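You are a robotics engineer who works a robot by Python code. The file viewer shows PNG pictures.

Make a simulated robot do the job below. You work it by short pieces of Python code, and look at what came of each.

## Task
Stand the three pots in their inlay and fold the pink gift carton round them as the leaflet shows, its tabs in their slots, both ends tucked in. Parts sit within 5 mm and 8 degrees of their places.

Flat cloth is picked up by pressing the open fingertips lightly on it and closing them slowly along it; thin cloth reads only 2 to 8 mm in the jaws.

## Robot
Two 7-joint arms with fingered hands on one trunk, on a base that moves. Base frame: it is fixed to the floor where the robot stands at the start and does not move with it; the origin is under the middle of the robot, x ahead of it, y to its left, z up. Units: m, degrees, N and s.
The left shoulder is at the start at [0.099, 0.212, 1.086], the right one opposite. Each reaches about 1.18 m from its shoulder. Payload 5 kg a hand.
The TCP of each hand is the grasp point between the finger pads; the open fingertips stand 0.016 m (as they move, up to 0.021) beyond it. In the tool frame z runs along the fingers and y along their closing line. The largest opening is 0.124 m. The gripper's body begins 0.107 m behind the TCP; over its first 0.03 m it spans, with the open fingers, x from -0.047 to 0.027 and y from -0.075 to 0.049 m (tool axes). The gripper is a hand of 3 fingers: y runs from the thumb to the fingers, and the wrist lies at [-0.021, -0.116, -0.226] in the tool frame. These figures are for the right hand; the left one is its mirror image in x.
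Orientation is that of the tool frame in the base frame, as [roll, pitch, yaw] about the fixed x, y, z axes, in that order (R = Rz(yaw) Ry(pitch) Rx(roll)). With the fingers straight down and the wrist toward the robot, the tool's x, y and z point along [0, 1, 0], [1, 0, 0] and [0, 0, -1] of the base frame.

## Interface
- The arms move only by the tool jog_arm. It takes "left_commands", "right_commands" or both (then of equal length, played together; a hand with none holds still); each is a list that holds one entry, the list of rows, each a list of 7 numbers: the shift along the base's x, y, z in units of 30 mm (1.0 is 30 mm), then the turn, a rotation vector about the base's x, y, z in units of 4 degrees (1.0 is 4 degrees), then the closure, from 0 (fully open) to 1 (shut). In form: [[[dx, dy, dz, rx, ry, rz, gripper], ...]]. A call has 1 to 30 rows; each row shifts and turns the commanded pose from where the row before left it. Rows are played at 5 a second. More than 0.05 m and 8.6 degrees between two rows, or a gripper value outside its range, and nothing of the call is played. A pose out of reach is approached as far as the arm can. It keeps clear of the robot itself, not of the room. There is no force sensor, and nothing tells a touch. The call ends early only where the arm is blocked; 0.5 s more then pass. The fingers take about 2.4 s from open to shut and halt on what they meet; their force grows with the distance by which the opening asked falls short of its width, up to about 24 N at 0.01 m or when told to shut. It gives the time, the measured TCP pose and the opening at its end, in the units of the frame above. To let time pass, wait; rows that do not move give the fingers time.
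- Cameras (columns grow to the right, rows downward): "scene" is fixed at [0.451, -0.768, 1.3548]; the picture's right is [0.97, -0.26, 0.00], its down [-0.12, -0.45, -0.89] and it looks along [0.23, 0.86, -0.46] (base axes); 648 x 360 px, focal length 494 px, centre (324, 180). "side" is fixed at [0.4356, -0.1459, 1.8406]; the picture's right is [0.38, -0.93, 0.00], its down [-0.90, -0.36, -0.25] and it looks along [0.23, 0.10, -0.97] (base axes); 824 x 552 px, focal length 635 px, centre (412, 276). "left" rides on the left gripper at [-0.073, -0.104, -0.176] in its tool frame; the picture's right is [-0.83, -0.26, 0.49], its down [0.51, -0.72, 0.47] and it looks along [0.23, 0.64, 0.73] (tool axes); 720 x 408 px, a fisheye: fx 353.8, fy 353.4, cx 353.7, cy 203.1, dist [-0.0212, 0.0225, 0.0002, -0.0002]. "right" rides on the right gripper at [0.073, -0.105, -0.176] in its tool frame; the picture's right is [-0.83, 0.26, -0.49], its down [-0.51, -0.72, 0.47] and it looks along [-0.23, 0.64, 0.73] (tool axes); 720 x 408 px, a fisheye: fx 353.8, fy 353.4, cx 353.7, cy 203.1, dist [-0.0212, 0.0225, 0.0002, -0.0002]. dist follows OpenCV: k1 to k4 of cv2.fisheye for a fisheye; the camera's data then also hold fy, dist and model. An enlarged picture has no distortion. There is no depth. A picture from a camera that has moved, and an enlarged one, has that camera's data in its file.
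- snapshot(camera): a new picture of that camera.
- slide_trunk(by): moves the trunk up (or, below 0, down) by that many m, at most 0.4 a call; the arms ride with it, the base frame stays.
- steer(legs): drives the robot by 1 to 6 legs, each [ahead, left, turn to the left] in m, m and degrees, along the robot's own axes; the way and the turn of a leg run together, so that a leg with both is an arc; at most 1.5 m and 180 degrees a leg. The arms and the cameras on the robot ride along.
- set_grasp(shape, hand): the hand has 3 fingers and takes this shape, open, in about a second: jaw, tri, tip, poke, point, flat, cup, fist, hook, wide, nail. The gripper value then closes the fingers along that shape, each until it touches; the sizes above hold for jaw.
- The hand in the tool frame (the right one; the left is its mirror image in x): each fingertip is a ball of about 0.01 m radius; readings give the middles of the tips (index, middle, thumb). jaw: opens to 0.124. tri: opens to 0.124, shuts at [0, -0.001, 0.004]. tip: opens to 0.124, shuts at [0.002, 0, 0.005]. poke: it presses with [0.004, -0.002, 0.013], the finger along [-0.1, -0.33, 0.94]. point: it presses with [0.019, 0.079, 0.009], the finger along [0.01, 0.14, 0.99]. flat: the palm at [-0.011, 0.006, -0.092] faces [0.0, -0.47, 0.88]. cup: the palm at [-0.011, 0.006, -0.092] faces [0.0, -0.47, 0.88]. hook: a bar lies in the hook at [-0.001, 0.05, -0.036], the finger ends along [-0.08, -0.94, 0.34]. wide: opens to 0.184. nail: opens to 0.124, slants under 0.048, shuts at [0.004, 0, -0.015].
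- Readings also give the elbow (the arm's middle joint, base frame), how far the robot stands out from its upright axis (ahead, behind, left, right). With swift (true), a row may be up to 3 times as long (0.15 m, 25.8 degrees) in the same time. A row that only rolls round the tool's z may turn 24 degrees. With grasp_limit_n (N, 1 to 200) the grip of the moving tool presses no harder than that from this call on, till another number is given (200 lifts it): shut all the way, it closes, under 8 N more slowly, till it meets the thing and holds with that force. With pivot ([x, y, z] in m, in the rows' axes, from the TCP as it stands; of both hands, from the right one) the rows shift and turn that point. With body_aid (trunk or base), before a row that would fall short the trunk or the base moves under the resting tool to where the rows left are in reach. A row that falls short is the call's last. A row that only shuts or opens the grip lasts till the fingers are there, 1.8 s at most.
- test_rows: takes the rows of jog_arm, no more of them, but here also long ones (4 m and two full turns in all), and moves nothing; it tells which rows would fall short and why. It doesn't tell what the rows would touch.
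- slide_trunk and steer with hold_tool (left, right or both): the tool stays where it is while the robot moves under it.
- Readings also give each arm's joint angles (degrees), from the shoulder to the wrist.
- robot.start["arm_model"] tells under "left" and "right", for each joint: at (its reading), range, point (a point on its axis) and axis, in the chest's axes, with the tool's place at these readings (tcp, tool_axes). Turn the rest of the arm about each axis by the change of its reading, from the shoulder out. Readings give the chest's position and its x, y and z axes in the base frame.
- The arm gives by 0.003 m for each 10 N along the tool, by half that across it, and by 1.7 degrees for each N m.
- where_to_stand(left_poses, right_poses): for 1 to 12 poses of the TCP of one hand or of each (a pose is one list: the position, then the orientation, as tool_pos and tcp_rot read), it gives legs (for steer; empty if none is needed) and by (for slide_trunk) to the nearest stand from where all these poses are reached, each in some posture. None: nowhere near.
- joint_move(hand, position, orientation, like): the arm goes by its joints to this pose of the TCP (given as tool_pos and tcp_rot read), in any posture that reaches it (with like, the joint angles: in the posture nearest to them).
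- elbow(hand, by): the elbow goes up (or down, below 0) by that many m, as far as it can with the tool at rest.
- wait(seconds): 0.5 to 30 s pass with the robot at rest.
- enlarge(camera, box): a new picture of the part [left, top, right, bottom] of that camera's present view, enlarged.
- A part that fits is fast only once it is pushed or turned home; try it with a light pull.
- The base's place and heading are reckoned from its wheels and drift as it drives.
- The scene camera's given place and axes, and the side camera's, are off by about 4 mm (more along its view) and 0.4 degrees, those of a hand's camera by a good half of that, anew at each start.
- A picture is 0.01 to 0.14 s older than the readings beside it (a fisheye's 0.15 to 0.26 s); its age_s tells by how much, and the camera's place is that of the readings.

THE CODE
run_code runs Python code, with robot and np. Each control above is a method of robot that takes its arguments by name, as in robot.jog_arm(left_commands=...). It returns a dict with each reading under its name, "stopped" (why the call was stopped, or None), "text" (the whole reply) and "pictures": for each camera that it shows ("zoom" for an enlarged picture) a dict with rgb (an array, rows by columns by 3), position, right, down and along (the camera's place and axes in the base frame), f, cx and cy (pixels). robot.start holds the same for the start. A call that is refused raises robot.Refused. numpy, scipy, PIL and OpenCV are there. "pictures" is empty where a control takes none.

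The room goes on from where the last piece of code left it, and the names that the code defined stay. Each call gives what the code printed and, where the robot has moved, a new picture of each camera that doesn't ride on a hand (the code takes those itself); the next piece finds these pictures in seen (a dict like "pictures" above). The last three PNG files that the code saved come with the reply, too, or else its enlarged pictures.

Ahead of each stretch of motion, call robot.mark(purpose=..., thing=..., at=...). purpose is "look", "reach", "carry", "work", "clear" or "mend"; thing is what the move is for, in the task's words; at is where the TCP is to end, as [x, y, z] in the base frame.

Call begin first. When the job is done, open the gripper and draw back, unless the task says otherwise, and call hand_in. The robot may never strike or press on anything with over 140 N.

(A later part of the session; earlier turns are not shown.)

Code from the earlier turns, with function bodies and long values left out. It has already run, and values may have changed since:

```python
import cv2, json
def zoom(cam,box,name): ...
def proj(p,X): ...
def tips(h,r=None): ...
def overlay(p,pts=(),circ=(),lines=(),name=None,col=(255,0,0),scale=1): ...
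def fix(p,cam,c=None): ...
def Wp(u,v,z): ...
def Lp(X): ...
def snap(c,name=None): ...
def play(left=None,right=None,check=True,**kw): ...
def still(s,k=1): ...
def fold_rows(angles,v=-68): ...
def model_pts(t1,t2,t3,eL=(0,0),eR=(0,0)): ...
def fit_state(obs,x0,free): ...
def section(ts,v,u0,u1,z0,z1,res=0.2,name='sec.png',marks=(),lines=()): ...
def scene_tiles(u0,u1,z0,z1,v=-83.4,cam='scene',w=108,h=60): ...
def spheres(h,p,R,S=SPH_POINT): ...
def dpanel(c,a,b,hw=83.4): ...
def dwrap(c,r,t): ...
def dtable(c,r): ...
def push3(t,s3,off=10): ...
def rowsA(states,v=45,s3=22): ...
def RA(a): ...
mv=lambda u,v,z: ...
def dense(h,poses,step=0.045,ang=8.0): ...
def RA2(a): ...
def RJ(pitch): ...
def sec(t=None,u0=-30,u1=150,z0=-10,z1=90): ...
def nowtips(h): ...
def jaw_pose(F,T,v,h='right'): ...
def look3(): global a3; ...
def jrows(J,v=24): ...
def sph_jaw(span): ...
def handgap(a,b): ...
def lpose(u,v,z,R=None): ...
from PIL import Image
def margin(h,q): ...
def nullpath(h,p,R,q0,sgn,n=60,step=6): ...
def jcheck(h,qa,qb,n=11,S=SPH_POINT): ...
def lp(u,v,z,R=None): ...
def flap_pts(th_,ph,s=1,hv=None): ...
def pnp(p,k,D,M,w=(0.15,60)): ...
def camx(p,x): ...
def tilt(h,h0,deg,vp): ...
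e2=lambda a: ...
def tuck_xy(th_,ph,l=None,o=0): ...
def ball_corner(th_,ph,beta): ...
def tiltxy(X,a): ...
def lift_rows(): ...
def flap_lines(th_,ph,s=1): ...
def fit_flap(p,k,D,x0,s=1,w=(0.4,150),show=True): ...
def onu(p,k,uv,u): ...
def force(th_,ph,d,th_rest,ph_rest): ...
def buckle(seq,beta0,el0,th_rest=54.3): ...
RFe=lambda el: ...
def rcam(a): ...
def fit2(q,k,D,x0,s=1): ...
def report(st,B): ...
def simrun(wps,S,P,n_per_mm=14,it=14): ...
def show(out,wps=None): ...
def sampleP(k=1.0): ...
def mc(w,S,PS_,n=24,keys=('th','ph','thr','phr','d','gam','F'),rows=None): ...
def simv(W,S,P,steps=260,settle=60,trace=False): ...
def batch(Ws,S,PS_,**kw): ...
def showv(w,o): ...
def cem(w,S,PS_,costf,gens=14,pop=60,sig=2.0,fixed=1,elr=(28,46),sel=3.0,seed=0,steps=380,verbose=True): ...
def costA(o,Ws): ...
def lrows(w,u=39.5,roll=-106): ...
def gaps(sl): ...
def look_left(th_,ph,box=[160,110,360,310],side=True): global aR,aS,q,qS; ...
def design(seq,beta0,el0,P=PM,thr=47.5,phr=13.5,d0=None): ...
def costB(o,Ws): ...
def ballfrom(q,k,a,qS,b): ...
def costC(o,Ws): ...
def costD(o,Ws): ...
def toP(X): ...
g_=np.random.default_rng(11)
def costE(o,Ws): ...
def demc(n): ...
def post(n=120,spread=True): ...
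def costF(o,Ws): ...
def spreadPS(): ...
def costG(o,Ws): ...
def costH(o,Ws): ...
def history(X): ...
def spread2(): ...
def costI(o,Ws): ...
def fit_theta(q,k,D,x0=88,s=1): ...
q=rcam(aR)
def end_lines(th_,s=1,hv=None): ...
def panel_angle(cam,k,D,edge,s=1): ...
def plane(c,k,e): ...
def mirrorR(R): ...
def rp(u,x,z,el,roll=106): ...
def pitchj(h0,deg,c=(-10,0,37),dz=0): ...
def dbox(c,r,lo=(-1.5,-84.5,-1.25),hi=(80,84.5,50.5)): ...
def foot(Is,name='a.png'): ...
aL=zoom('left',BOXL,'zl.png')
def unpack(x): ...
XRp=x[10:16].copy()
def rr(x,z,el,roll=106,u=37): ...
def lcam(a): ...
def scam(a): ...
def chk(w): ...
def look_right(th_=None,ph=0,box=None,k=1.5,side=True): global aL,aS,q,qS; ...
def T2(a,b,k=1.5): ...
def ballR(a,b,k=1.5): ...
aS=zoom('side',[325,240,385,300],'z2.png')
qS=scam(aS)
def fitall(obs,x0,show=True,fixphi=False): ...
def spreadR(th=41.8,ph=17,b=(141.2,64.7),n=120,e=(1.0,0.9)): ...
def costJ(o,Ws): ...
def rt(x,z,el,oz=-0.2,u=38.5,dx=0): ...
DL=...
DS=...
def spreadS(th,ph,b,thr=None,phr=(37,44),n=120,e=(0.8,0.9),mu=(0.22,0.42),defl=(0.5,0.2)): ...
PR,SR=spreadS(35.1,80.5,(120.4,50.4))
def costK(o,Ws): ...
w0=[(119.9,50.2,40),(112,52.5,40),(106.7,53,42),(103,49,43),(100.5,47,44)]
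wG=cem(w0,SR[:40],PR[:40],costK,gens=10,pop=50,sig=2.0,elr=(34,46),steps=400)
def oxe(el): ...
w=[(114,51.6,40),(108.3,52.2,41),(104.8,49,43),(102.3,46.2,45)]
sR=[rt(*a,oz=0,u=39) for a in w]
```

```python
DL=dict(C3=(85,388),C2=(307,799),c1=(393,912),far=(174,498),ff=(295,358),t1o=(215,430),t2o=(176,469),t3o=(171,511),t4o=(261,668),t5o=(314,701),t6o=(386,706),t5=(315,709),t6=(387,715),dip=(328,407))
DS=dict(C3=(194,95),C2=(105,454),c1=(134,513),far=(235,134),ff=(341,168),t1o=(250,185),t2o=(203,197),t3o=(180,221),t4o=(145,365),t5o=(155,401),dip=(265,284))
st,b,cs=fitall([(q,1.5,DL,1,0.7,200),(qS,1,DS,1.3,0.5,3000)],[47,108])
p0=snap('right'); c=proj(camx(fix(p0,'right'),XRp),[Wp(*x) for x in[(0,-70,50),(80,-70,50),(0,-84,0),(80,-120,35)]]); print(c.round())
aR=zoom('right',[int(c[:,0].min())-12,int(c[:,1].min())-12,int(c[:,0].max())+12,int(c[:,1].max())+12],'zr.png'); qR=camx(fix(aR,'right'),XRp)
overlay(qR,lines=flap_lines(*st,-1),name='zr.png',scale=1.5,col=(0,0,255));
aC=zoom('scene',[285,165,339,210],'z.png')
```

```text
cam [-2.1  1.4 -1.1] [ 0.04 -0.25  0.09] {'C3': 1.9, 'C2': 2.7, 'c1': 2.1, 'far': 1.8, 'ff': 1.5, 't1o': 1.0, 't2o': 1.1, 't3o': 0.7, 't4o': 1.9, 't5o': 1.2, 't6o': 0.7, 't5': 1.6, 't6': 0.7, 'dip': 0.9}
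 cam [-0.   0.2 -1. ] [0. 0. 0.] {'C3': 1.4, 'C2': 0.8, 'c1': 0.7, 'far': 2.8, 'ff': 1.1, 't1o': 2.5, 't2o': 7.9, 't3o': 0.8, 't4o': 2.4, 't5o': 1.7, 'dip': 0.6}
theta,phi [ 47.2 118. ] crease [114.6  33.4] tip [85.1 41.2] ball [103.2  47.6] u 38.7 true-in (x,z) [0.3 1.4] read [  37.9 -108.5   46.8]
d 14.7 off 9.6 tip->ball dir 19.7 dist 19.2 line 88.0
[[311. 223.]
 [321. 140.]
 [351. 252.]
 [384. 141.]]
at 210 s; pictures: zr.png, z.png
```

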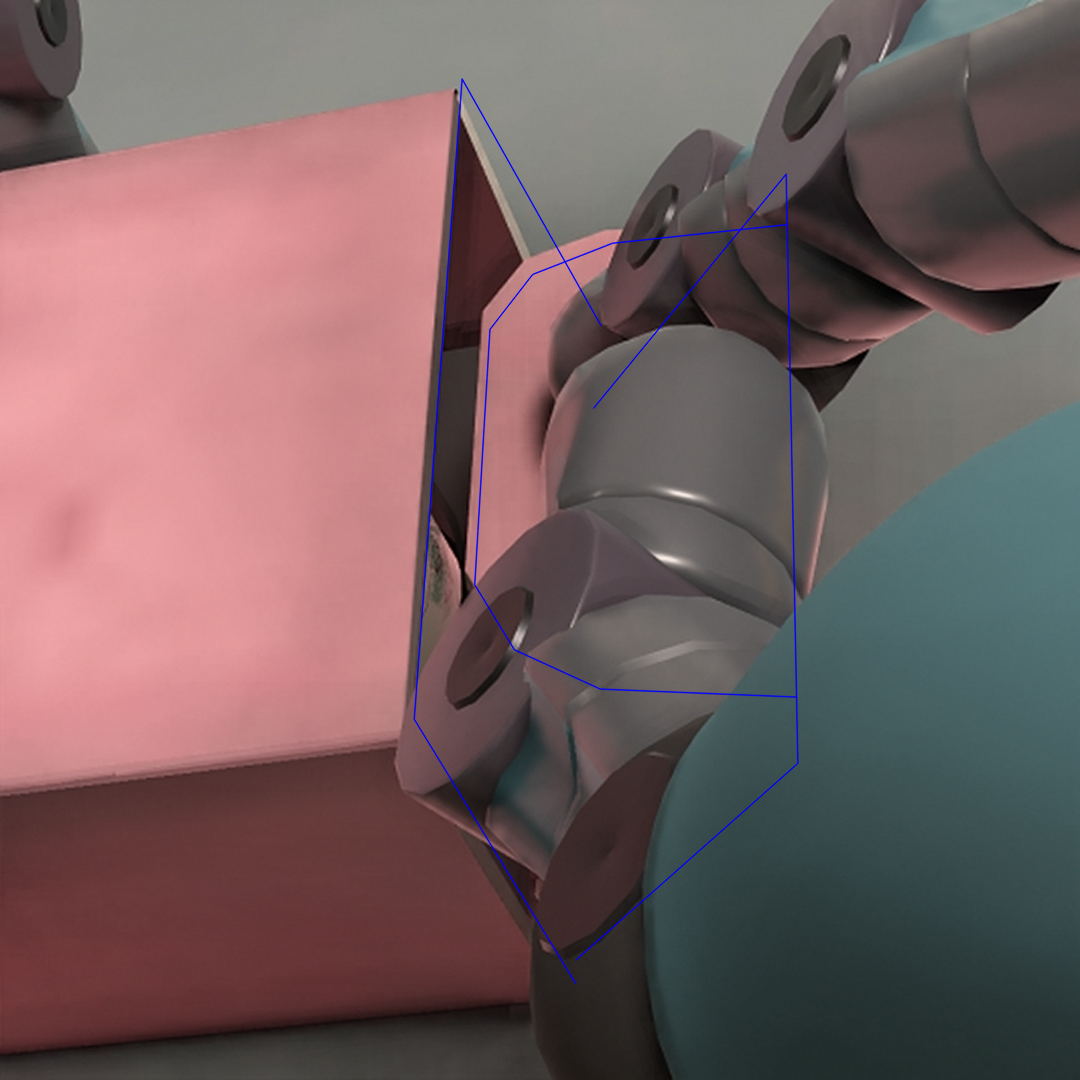

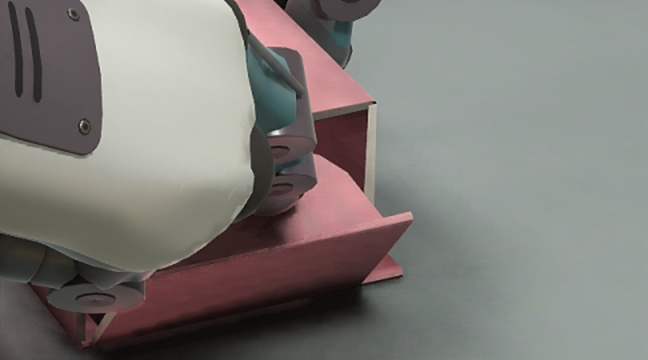

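```python
qC=fix(aC,'scene')
im_=cv2.resize(aC['rgb'][70:310,270:450],None,fx=4,fy=4,interpolation=cv2.INTER_CUBIC); Image.fromarray(im_).save('z.png')
```

```text
at 210 s; pictures: z.png
```

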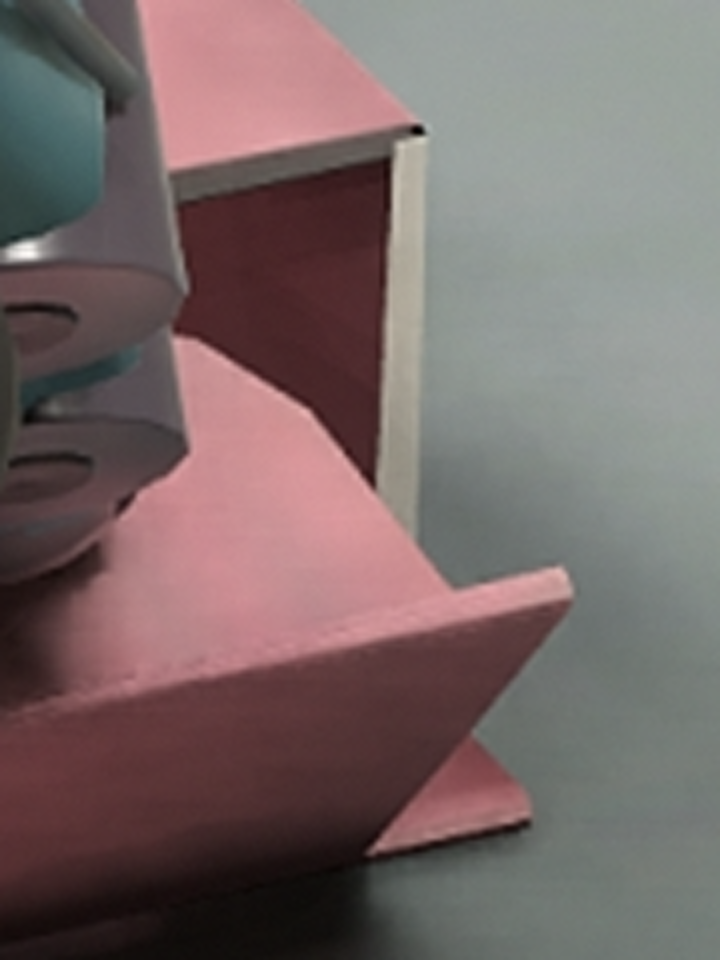

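```python
cv=lambda u,v:((u+0.5)/4-0.5+270,(v+0.5)/4-0.5+70)
DC=dict(C3=cv(419,130),far=cv(531,812),ff=cv(567,583),t1o=cv(308,407),t2o=cv(192,337),c1=(85,347))
st,b,cs=fitall([(q,1.5,DL,1,0.7,200),(qS,1,DS,1.3,0.5,3000),(qC,1,DC,1.5,0.3,3000)],[47,112])
```

```text
cam [-2.   1.4 -0.9] [ 0.04 -0.23  0.1 ] {'C3': 1.5, 'C2': 2.1, 'c1': 1.9, 'far': 1.2, 'ff': 2.1, 't1o': 1.2, 't2o': 1.4, 't3o': 1.1, 't4o': 1.4, 't5o': 1.0, 't6o': 0.7, 't5': 1.6, 't6': 1.1, 'dip': 0.7}
 cam [-0.   0.2 -0.9] [0. 0. 0.] {'C3': 1.9, 'C2': 0.2, 'c1': 1.1, 'far': 2.9, 'ff': 1.6, 't1o': 3.1, 't2o': 8.3, 't3o': 1.5, 't4o': 3.0, 't5o': 1.2, 'dip': 0.5}
 cam [-1.1 -3.9  2.8] [ 0.  0. -0.] {'C3': 1.9, 'far': 1.7, 'ff': 2.6, 't1o': 3.5, 't2o': 2.7, 'c1': 9.5}
theta,phi [ 47.5 116.8] crease [114.4  33.5] tip [85.1 41.8] ball [103.2  48. ] u 38.7 true-in (x,z) [0.2 1.8] read [  37.9 -108.5   46.8]
d 14.8 off 9.6 tip->ball dir 18.9 dist 19.1 line 88.1
at 210 s; pictures: none, as the robot has not moved
```

```python
PR,SR=spreadS(47.5,116.5,(103.1,46.8),thr=44,phr=(39,45),e=(0.7,0.7),mu=(0.2,0.42))
def costL(o,Ws):
    f=o[:,:,-1]
    e=1.0*np.maximum(f[...,8]-72,0)+4*np.maximum(f[...,9]-47.6,0)+0.5*np.maximum(o[...,7].max(2)-5,0)
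    return np.sqrt((e**2).mean(1))+0.015*np.linalg.norm(np.diff(Ws[:,:,:2],axis=1),axis=2).sum(1)+0.01*np.abs(np.diff(Ws[:,:,2],axis=1)).sum(1)
w0=[(102.3,45.2,45),(100,48.5,43),(97,50.5,40),(94,52,36),(91.3,53,30)]
wG=cem(w0,SR[:40],PR[:40],costL,gens=12,pop=50,sig=1.5,elr=(18,48),steps=400)
for w in(w0,wG):
    o=batch([w],SR,PR,steps=500)[0]; showv(np.array(w),o); print()
```

```text
cost 5.12
[100.   48.5  43. ] th=47/50/52 ph=107/110/113 thr=37/39/40 phr=39/42/45 bx=100/101/102 bz=48/49/50 d=15/16/19 F=2/3/3 tx=83/85/87 tz=44/45/47
[97.  50.5 40. ] th=47/53/57 ph=106/107/110 thr=37/39/40 phr=39/42/45 bx=97/98/99 bz=50/51/51 d=14/18/22 F=2/2/3 tx=80/83/87 tz=45/47/47
[94. 52. 36.] th=48/53/58 ph=106/107/109 thr=37/39/40 phr=39/42/45 bx=94/95/96 bz=51/52/53 d=16/20/25 F=1/2/2 tx=78/82/86 tz=46/47/47
[91.3 53.  30. ] th=49/54/59 ph=106/107/109 thr=37/39/40 phr=39/42/45 bx=91/92/93 bz=52/53/54 d=18/23/27 F=1/2/2 tx=78/82/86 tz=46/47/47

[99.9 50.  44.6] th=47/50/52 ph=103/106/109 thr=37/39/40 phr=39/42/45 bx=100/101/102 bz=49/50/51 d=16/17/20 F=2/2/3 tx=83/85/87 tz=46/47/49
[95.3 50.2 42.9] th=51/55/58 ph=104/107/110 thr=37/39/40 phr=39/42/45 bx=96/97/98 bz=50/51/52 d=15/17/20 F=2/3/5 tx=79/81/84 tz=45/47/48
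[92.1 50.7 36.8] th=52/59/63 ph=107/107/111 thr=37/39/41 phr=39/42/45 bx=92/93/94 bz=51/52/52 d=13/17/22 F=2/3/4 tx=75/78/83 tz=45/46/47
[89.9 49.7 29.6] th=53/62/66 ph=107/107/112 thr=37/39/41 phr=39/42/45 bx=92/92/92 bz=51/52/52 d=12/16/24 F=3/4/6 tx=72/76/82 tz=44/46/46
at 210 s; pictures: none, as the robot has not moved
```

```python
w=[(100.4,49.8,44),(97.3,51.3,42)]
sR=[rt(*a,oz=0,u=39) for a in w]
robot.mark(purpose="work",thing="tuck of the green end flap, led under the top",at=[float(x) for x in sR[-1][0]])
r=play(right=still(sR))
BOXL2=[400,140,540,300]
look_right(53,108,box=BOXL2)
aC=zoom('scene',[298,170,334,204],'z.png'); qC=fix(aC,'scene')
Image.fromarray(cv2.resize(aC['rgb'],None,fx=2,fy=2,interpolation=cv2.INTER_CUBIC)).save('z.png')
```

```text
left [0.6149, 0.128, 0.907] [178.4, 0.0, 100.9] gap 0.0759 err mm [-1.7  0.2  0.1] deg [ 0.  -0.2 -0.1] q [88.5, 14.3, -85.4, 110.7, 28.5, -100.4, 92.5]
right [0.5504, 0.0377, 0.9153] [-163.9, -45.8, 78.1] gap 0.119 err mm [0.4 0.6 0.6] deg [ 0.1 -0.7 -0.3] q [18.1, 74.5, -17.3, 127.8, 67.2, -33.6, 67.0]
t 210.6 stopped None
ball est [ 41.  -99.3  51.2] read [  38.8 -102.7   52.5]
at 211 s; pictures: scene, side, zl.png, z2.png, z.png
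```

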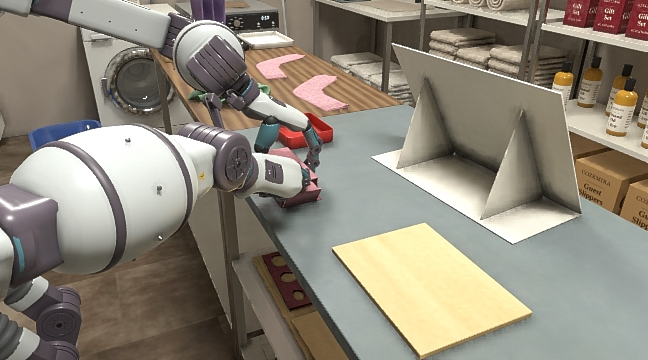

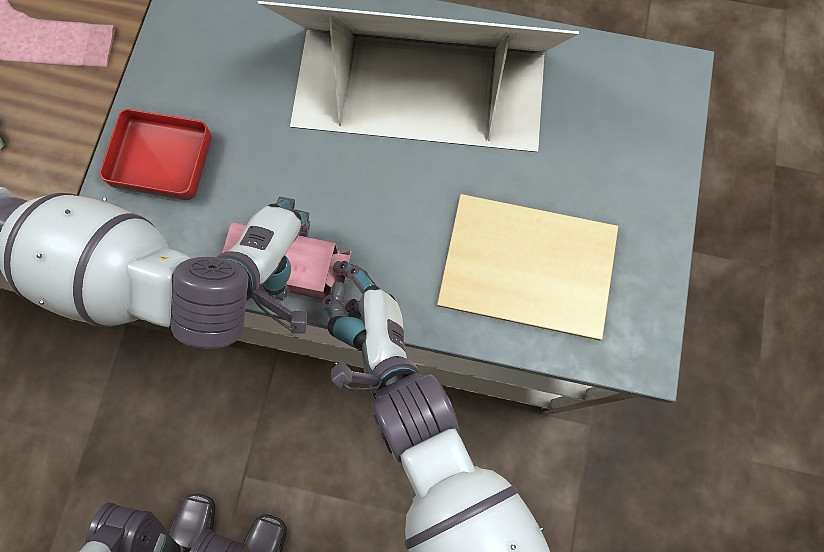

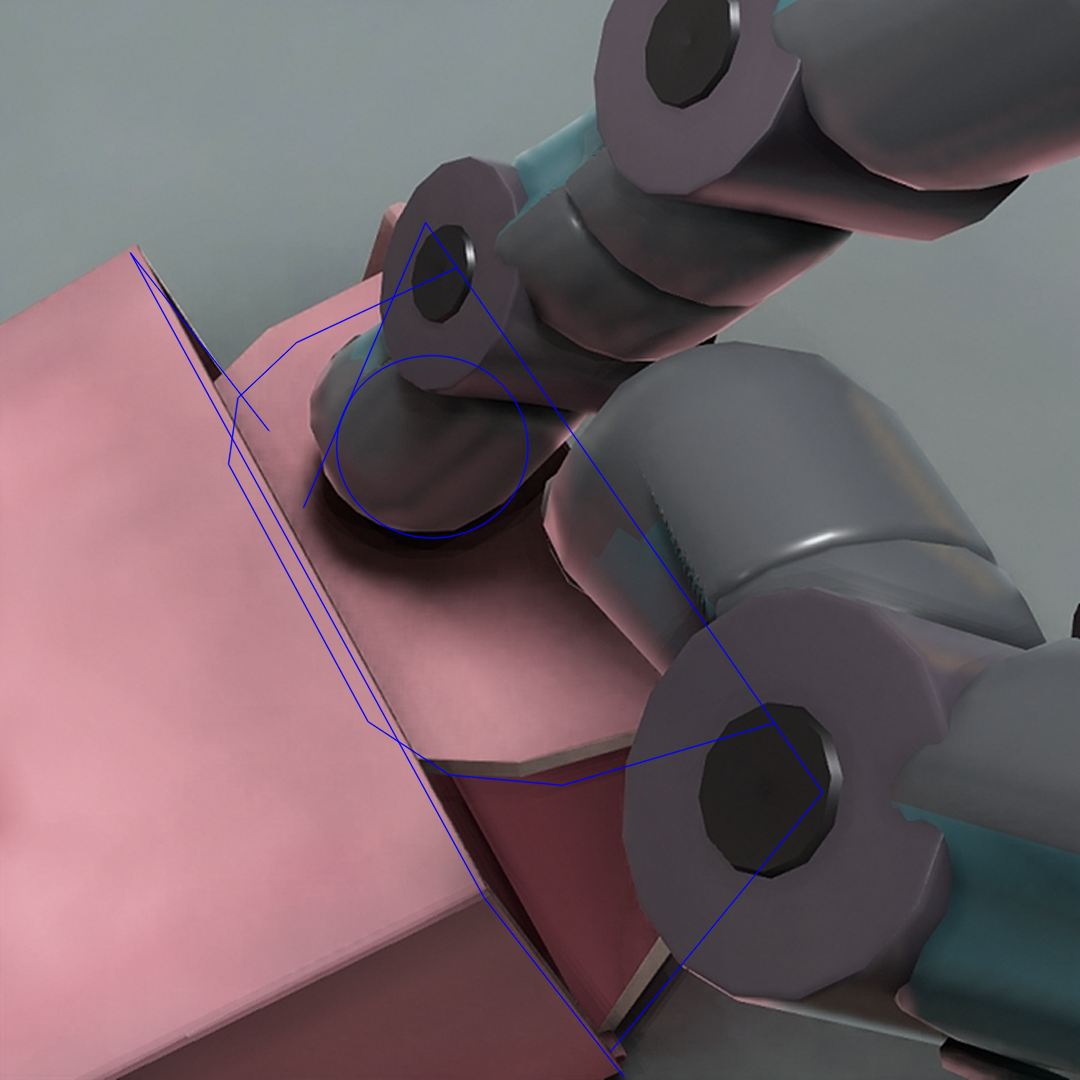

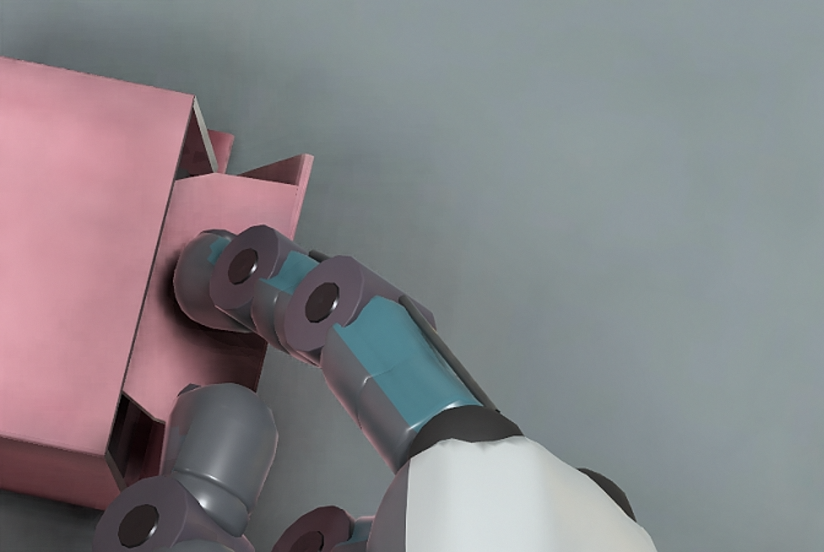

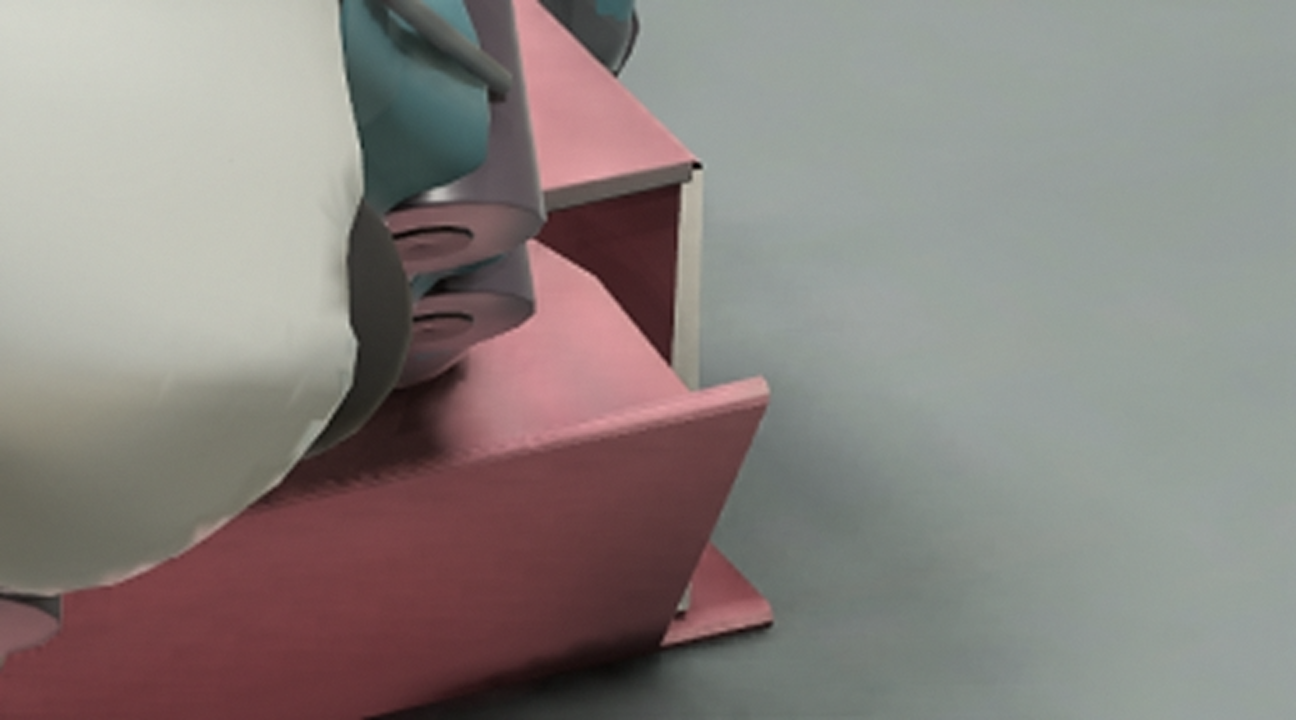

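```python
DL=dict(C3=(136,245),C2=(487,886),far=None,ff=(396,203),t1o=(267,330),t6o=(520,762),t6=(522,777),dip=(442,273)); DL.pop('far')
DS=dict(C3=(194,95),C2=(105,454),far=(235,134),ff=(308,155),t1o=(218,172),t6o=(160,420),dip=(243,266))
DC=dict(C3=(697,164),far=(772,617),ff=(764,387),t1o=(596,276))
st,b,cs=fitall([(q,1.5,DL,0.7,0.7,200),(qS,1,DS,1.3,0.5,3000),(qC,2,DC,1.2,0.3,3000)],[55,110])
```

```text
cam [-2.1  1.   0.9] [0.06 0.07 0.12] {'C3': 1.0, 'C2': 0.8, 'ff': 3.7, 't1o': 2.9, 't6o': 1.9, 't6': 0.9, 'dip': 0.6}
 cam [ 0.2  0.6 -2.2] [ 0.  0. -0.] {'C3': 2.0, 'C2': 0.8, 'far': 1.7, 'ff': 0.6, 't1o': 3.4, 't6o': 5.5, 'dip': 0.5}
 cam [1.1 0.6 0.3] [ 0.  0. -0.] {'C3': 1.4, 'far': 1.0, 'ff': 3.0, 't1o': 1.4}
theta,phi [ 57.9 107.9] crease [107.9  38.5] tip [78.3 46. ] ball [97.2 51.7] u 40.5 true-in (x,z) [-0.5  0.4] read [  38.8 -102.7   52.5]
d 13.6 off 8.9 tip->ball dir 16.9 dist 19.7 line 96.7
at 211 s; pictures: none, as the robot has not moved
```

```python
w=[(94.6,51.7,40),(91.8,51.9,38)]
sR=[rt(*a,oz=0,u=38.5) for a in w]
robot.mark(purpose="work",thing="tuck of the green end flap, led under the top",at=[float(x) for x in sR[-1][0]])
r=play(right=still(sR))
look_right(63,108,box=BOXL2)
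aC=zoom('scene',[298,170,334,204],'z.png'); qC=fix(aC,'scene')
Image.fromarray(cv2.resize(aC['rgb'],None,fx=2,fy=2,interpolation=cv2.INTER_CUBIC)).save('z.png')
```

```text
left [0.615, 0.128, 0.907] [178.4, 0.0, 100.9] gap 0.0759 err mm [-1.6  0.2  0.1] deg [ 0.  -0.2 -0.1] q [88.5, 14.3, -85.4, 110.7, 28.5, -100.3, 92.5]
right [0.5486, 0.0439, 0.9158] [-161.2, -49.6, 76.1] gap 0.0003 err mm [0.2 1.4 0.4] deg [ 0.2 -0.5 -0.4] q [17.1, 74.6, -17.4, 126.7, 72.6, -29.9, 63.7]
t 211.8 stopped None
ball est [ 40.5 -93.6  51.8] read [ 37.1 -93.1  51. ]
at 212 s; pictures: scene, side, zl.png, z2.png, z.png
```

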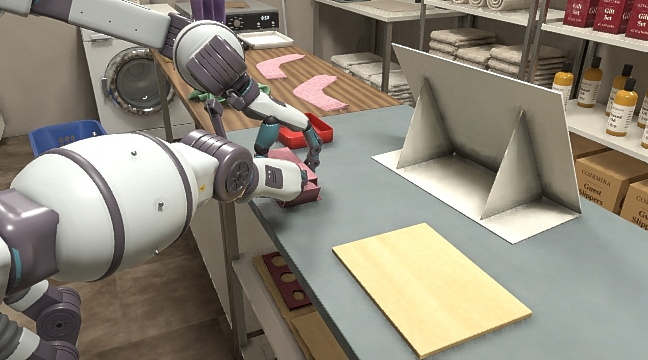

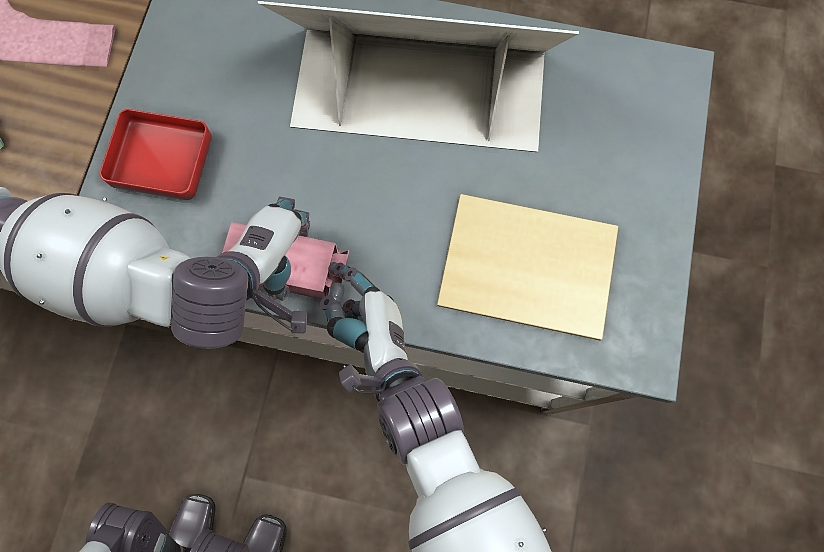

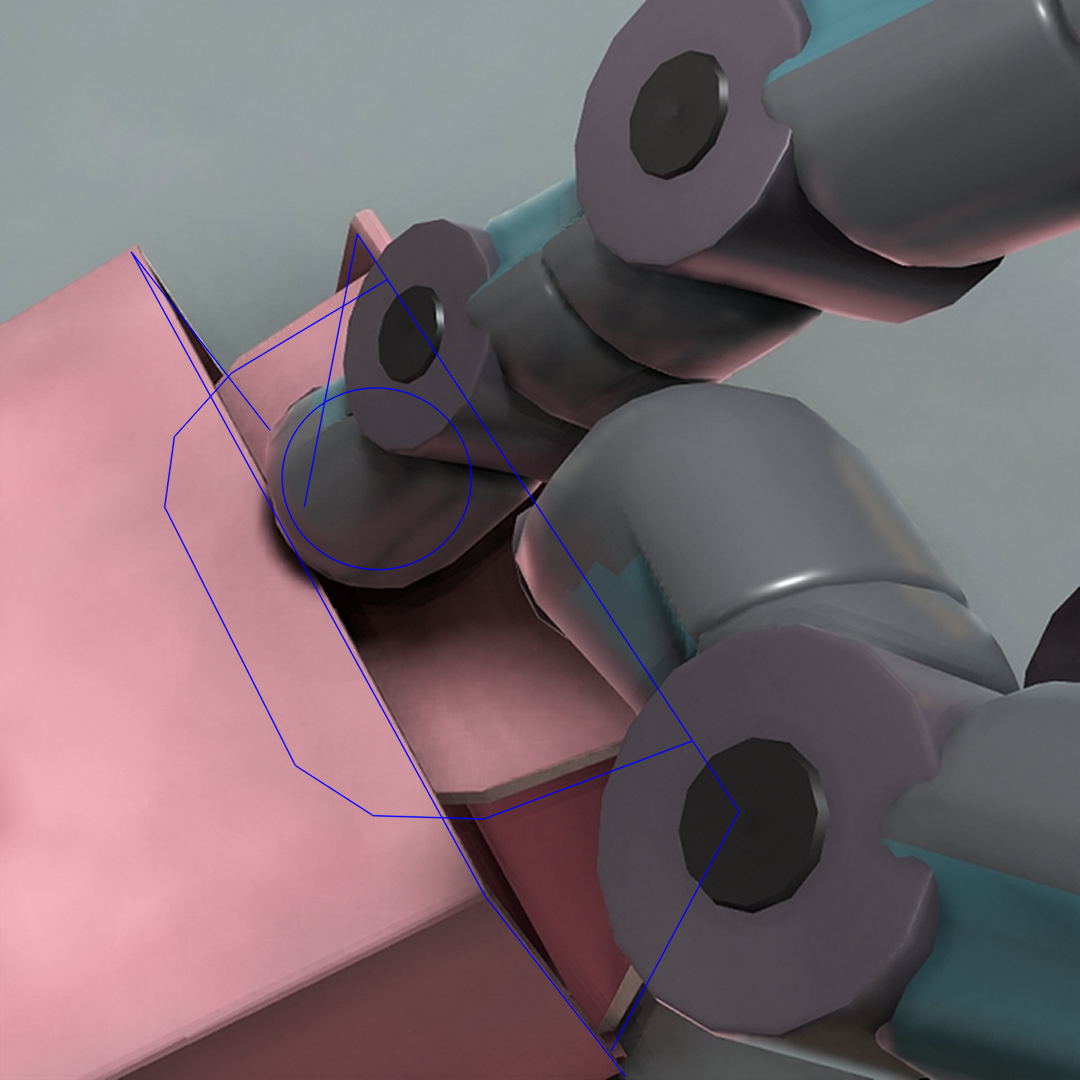

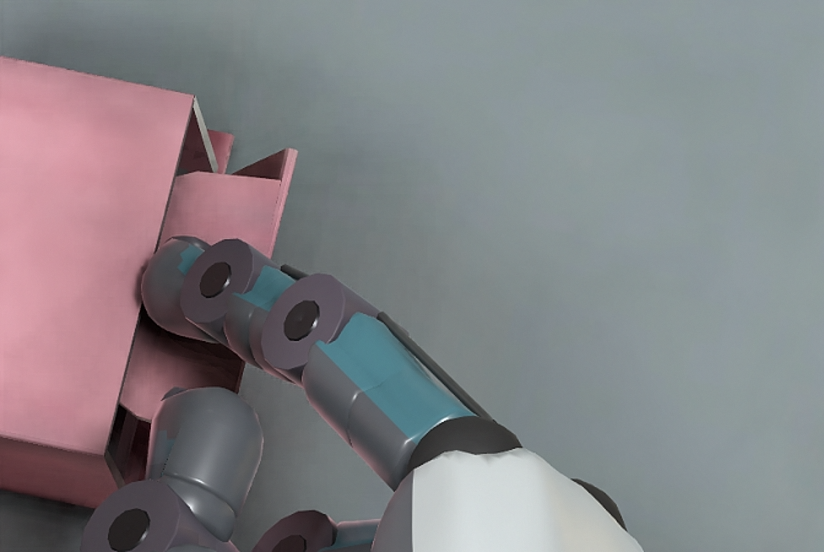

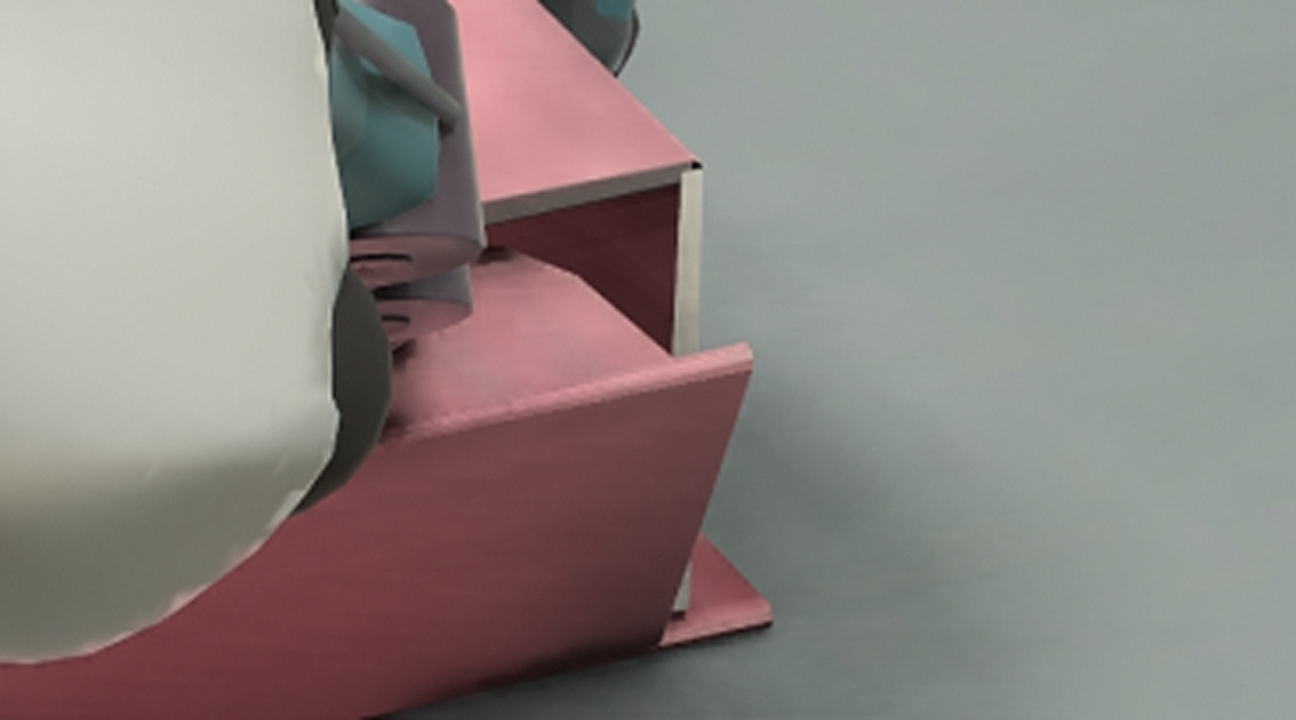

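```python
DL=dict(C3=(136,245),C2=(487,886),ff=(364,209),t1o=(236,358),t6o=(482,792),t6=(484,806),dip=(410,333))
DS=dict(C3=(194,95),C2=(105,454),far=(235,134),ff=(291,149),t1o=(198,172),t6o=(140,418),dip=(215,280))
DC=dict(C3=(697,164),far=(772,617),ff=(748,353),t1o=(578,275),t2o=(509,250))
st,b,cs=fitall([(q,1.5,DL,0.7,0.7,200),(qS,1,DS,1.3,0.5,3000),(qC,2,DC,1.2,0.3,3000)],[63,110])
PR,SR=spreadS(*st,(b[0]+0.3,b[1]-0.6),thr=44,phr=(39,45),e=(0.7,0.7),mu=(0.2,0.42))
w=[(91.5,50,38),(91.3,53,38),(90.5,57,36),(91,62,34),(103,61,32)]
o=batch([w],SR,PR,steps=500)[0]; showv(np.array(w),o)
```

```text
cam [-2.   0.9  0.6] [0.04 0.05 0.17] {'C3': 1.4, 'C2': 1.1, 'ff': 4.2, 't1o': 1.3, 't6o': 1.9, 't6': 3.3, 'dip': 0.3}
 cam [ 0.1  0.5 -2. ] [ 0.  0. -0.] {'C3': 1.9, 'C2': 0.8, 'far': 1.7, 'ff': 0.6, 't1o': 4.0, 't6o': 4.1, 'dip': 0.3}
 cam [ 0.5 -0.3  0.8] [ 0.  0. -0.] {'C3': 1.4, 'far': 0.8, 'ff': 2.3, 't1o': 2.1, 't2o': 4.8}
theta,phi [ 62.9 116.2] crease [104.4  40.5] tip [73.9 41. ] ball [90.9 52.8] u 36.5 true-in (x,z) [-1.   0.9] read [ 37.1 -93.1  51. ]
d 13.7 off 10.8 tip->ball dir 34.8 dist 20.7 line 103.4
[91.3 53.  38. ] th=61/63/64 ph=105/105/106 thr=37/39/41 phr=39/42/44 bx=91/92/92 bz=52/53/53 d=15/15/17 F=0/1/2 tx=74/75/76 tz=47/47/47
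[90.5 57.  36. ] th=61/63/64 ph=105/105/106 thr=37/39/41 phr=39/42/44 bx=90/91/92 bz=55/56/57 d=16/17/19 F=0/0/0 tx=74/75/76 tz=47/47/47
[91. 62. 34.] th=61/63/64 ph=105/105/106 thr=37/39/41 phr=39/42/44 bx=90/91/92 bz=60/61/62 d=17/18/20 F=0/0/0 tx=74/75/76 tz=47/47/47
[103.  61.  32.] th=61/63/64 ph=105/105/106 thr=37/39/41 phr=39/42/44 bx=102/103/103 bz=60/61/62 d=6/7/9 F=0/0/0 tx=74/75/76 tz=47/47/47
at 212 s; pictures: none, as the robot has not moved
```

```python
w=[(91.5,55,37),(91.5,59.5,36),(101,60,34),(113,54,32),(120,44,30),(118,36,30),(110,35,30),(102,35.6,30),(96,36.2,30),(93,36.5,30)]
sR=[rt(*a,oz=0,u=39) for a in w]
for a in sR:
    c,r_=spheres('right',a[0],a[1]); print(round(dtable(c,r_).min()),round(dbox(c,r_)[1:].min()),end=' | ')
robot.mark(purpose="work",thing="green end of the pink gift carton, tucked in",at=[float(x) for x in sR[-1][0]])
r=play(right=still(sR))
look_right(87,92,box=BOXL2)
aC=zoom('scene',[280,168,334,214],'z.png'); qC=fix(aC,'scene')
Image.fromarray(cv2.resize(aC['rgb'],None,fx=2,fy=2,interpolation=cv2.INTER_CUBIC)).save('z.png')
```

```text
48 16 | 52 18 | 51 26 | 44 35 | 33 40 | 25 38 | 24 30 | 24 22 | 25 16 | 25 13 | left [0.616, 0.1287, 0.9057] [178.4, -0.1, 101.0] gap 0.0737 err mm [-0.6  0.9 -1.2] deg [ 0.1 -0.2  0. ] q [88.4, 14.3, -85.5, 110.6, 28.4, -100.3, 92.5]
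right [0.549, 0.04, 0.8997] [-154.5, -56.4, 70.7] gap 0.0003 err mm [-0.1 -1.3 -0.6] deg [ 0.  -0.  -0.5] q [16.2, 73.7, -20.0, 122.0, 89.9, -23.4, 48.8]
t 214.4 stopped None
ball est [ 41.  -94.5  36.4] read [ 37.3 -98.7  33.8]
at 214 s; pictures: scene, side, zl.png, z2.png, z.png
```

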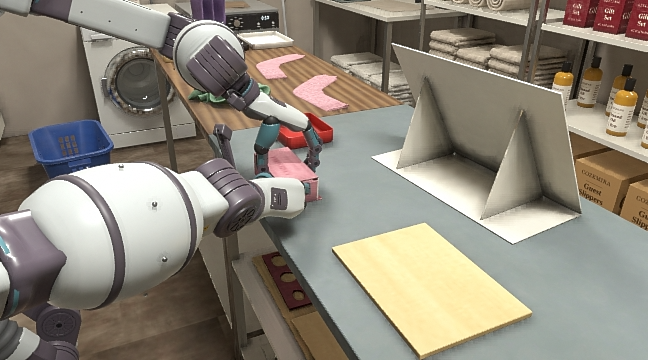

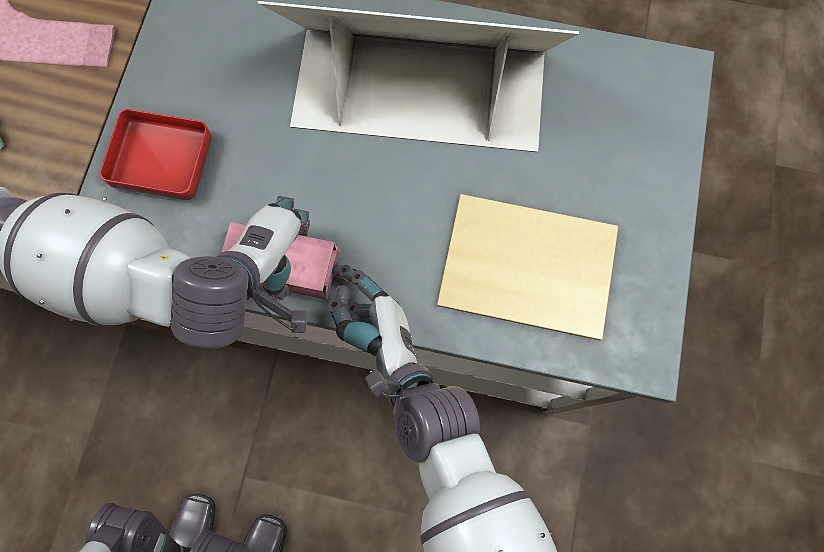

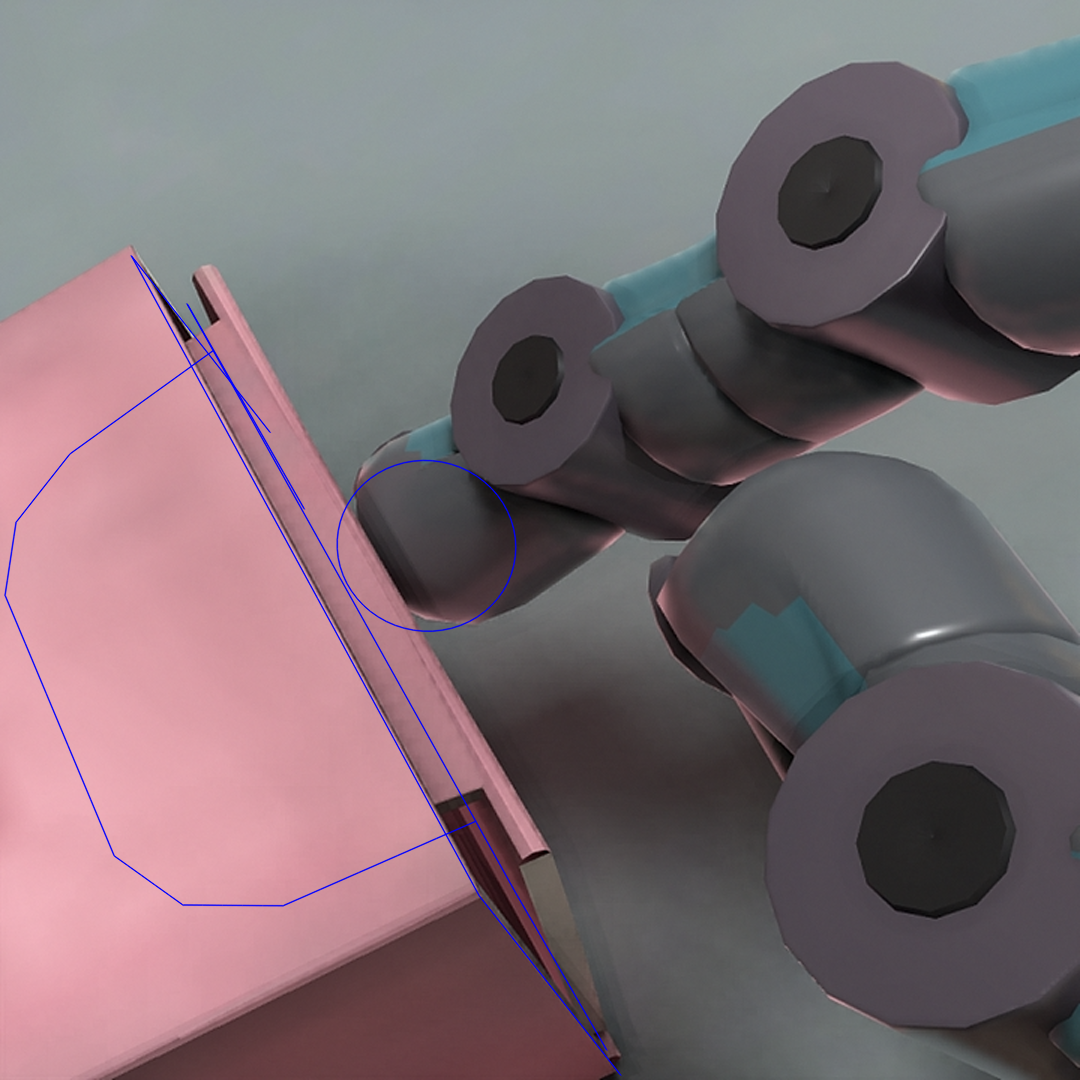

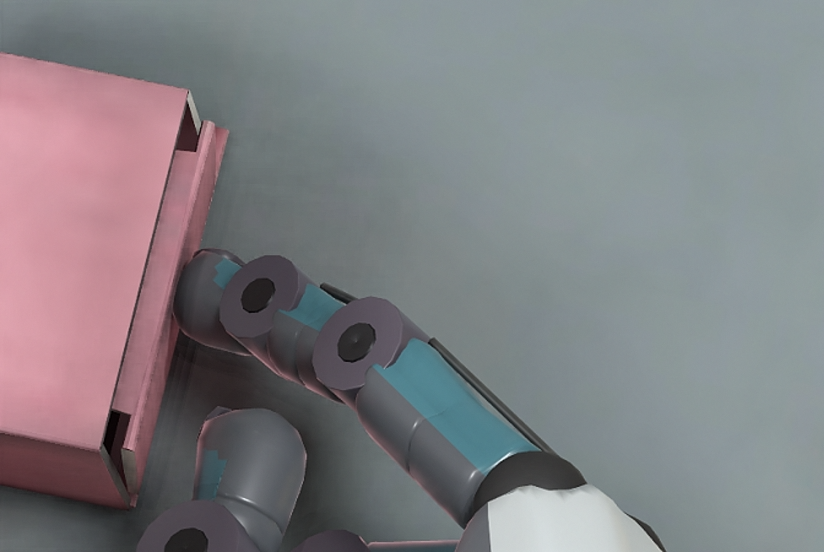

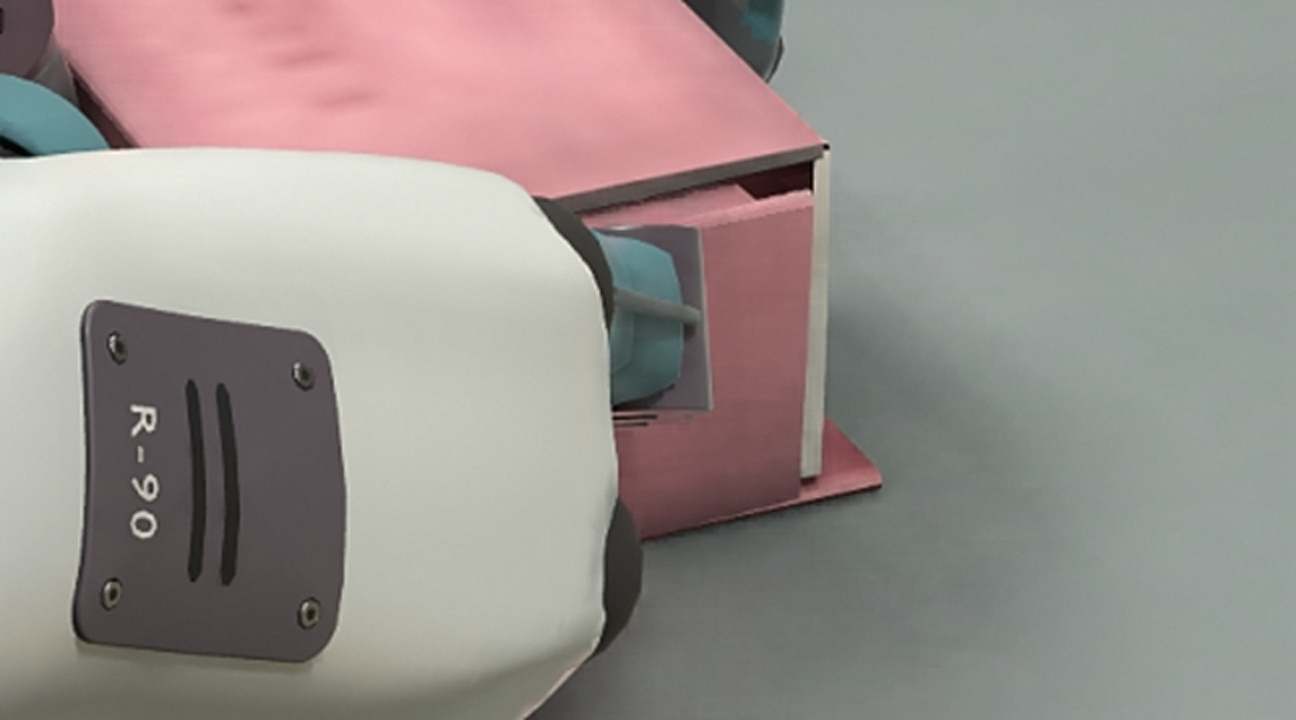

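```python
w=[(91,36.8,30),(89.3,37,30)]
sR=[rt(*a,oz=0,u=39) for a in w]
robot.mark(purpose="work",thing="green end of the pink gift carton, tucked in",at=[float(x) for x in sR[-1][0]])
r=play(right=still(sR))
def look_end():
    global aL,q,aS,qS,aC,qC
    aL=zoom('left',[395,165,505,315],'zl.png'); q=lcam(aL); Image.fromarray(cv2.resize(aL['rgb'],None,fx=1.5,fy=1.5,interpolation=cv2.INTER_CUBIC)).save('zl.png')
    aS=zoom('side',[300,232,370,304],'z2.png'); qS=scam(aS); Image.fromarray(cv2.resize(aS['rgb'],None,fx=1.5,fy=1.5,interpolation=cv2.INTER_CUBIC)).save('z2.png')
    aC=zoom('scene',[280,168,334,214],'z.png'); qC=fix(aC,'scene'); Image.fromarray(cv2.resize(aC['rgb'],None,fx=2,fy=2,interpolation=cv2.INTER_CUBIC)).save('z.png')
look_end(); print(Lp(tips('right')[0]).round(1),Lp(tips('left')).round(1))
```

```text
left [0.6158, 0.1287, 0.9056] [178.4, -0.1, 101.0] gap 0.0735 err mm [-0.8  0.9 -1.3] deg [ 0.1 -0.2  0. ] q [88.4, 14.3, -85.5, 110.6, 28.4, -100.3, 92.5]
right [0.5497, 0.0431, 0.8997] [-154.1, -56.3, 70.4] gap 0.1188 err mm [ 1.3 -1.9 -1.1] deg [ 0.   0.2 -0.4] q [16.4, 73.5, -20.3, 122.3, 88.8, -23.5, 49.9]
t 215.3 stopped None
[ 38.9 -96.5  34.9] [[ 85.3 -30.9  39.8]
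 [ 85.4  -6.1  41.1]
 [-10.3 -21.7  38.6]]
at 215 s; pictures: scene, side, zl.png, z2.png, z.png
```

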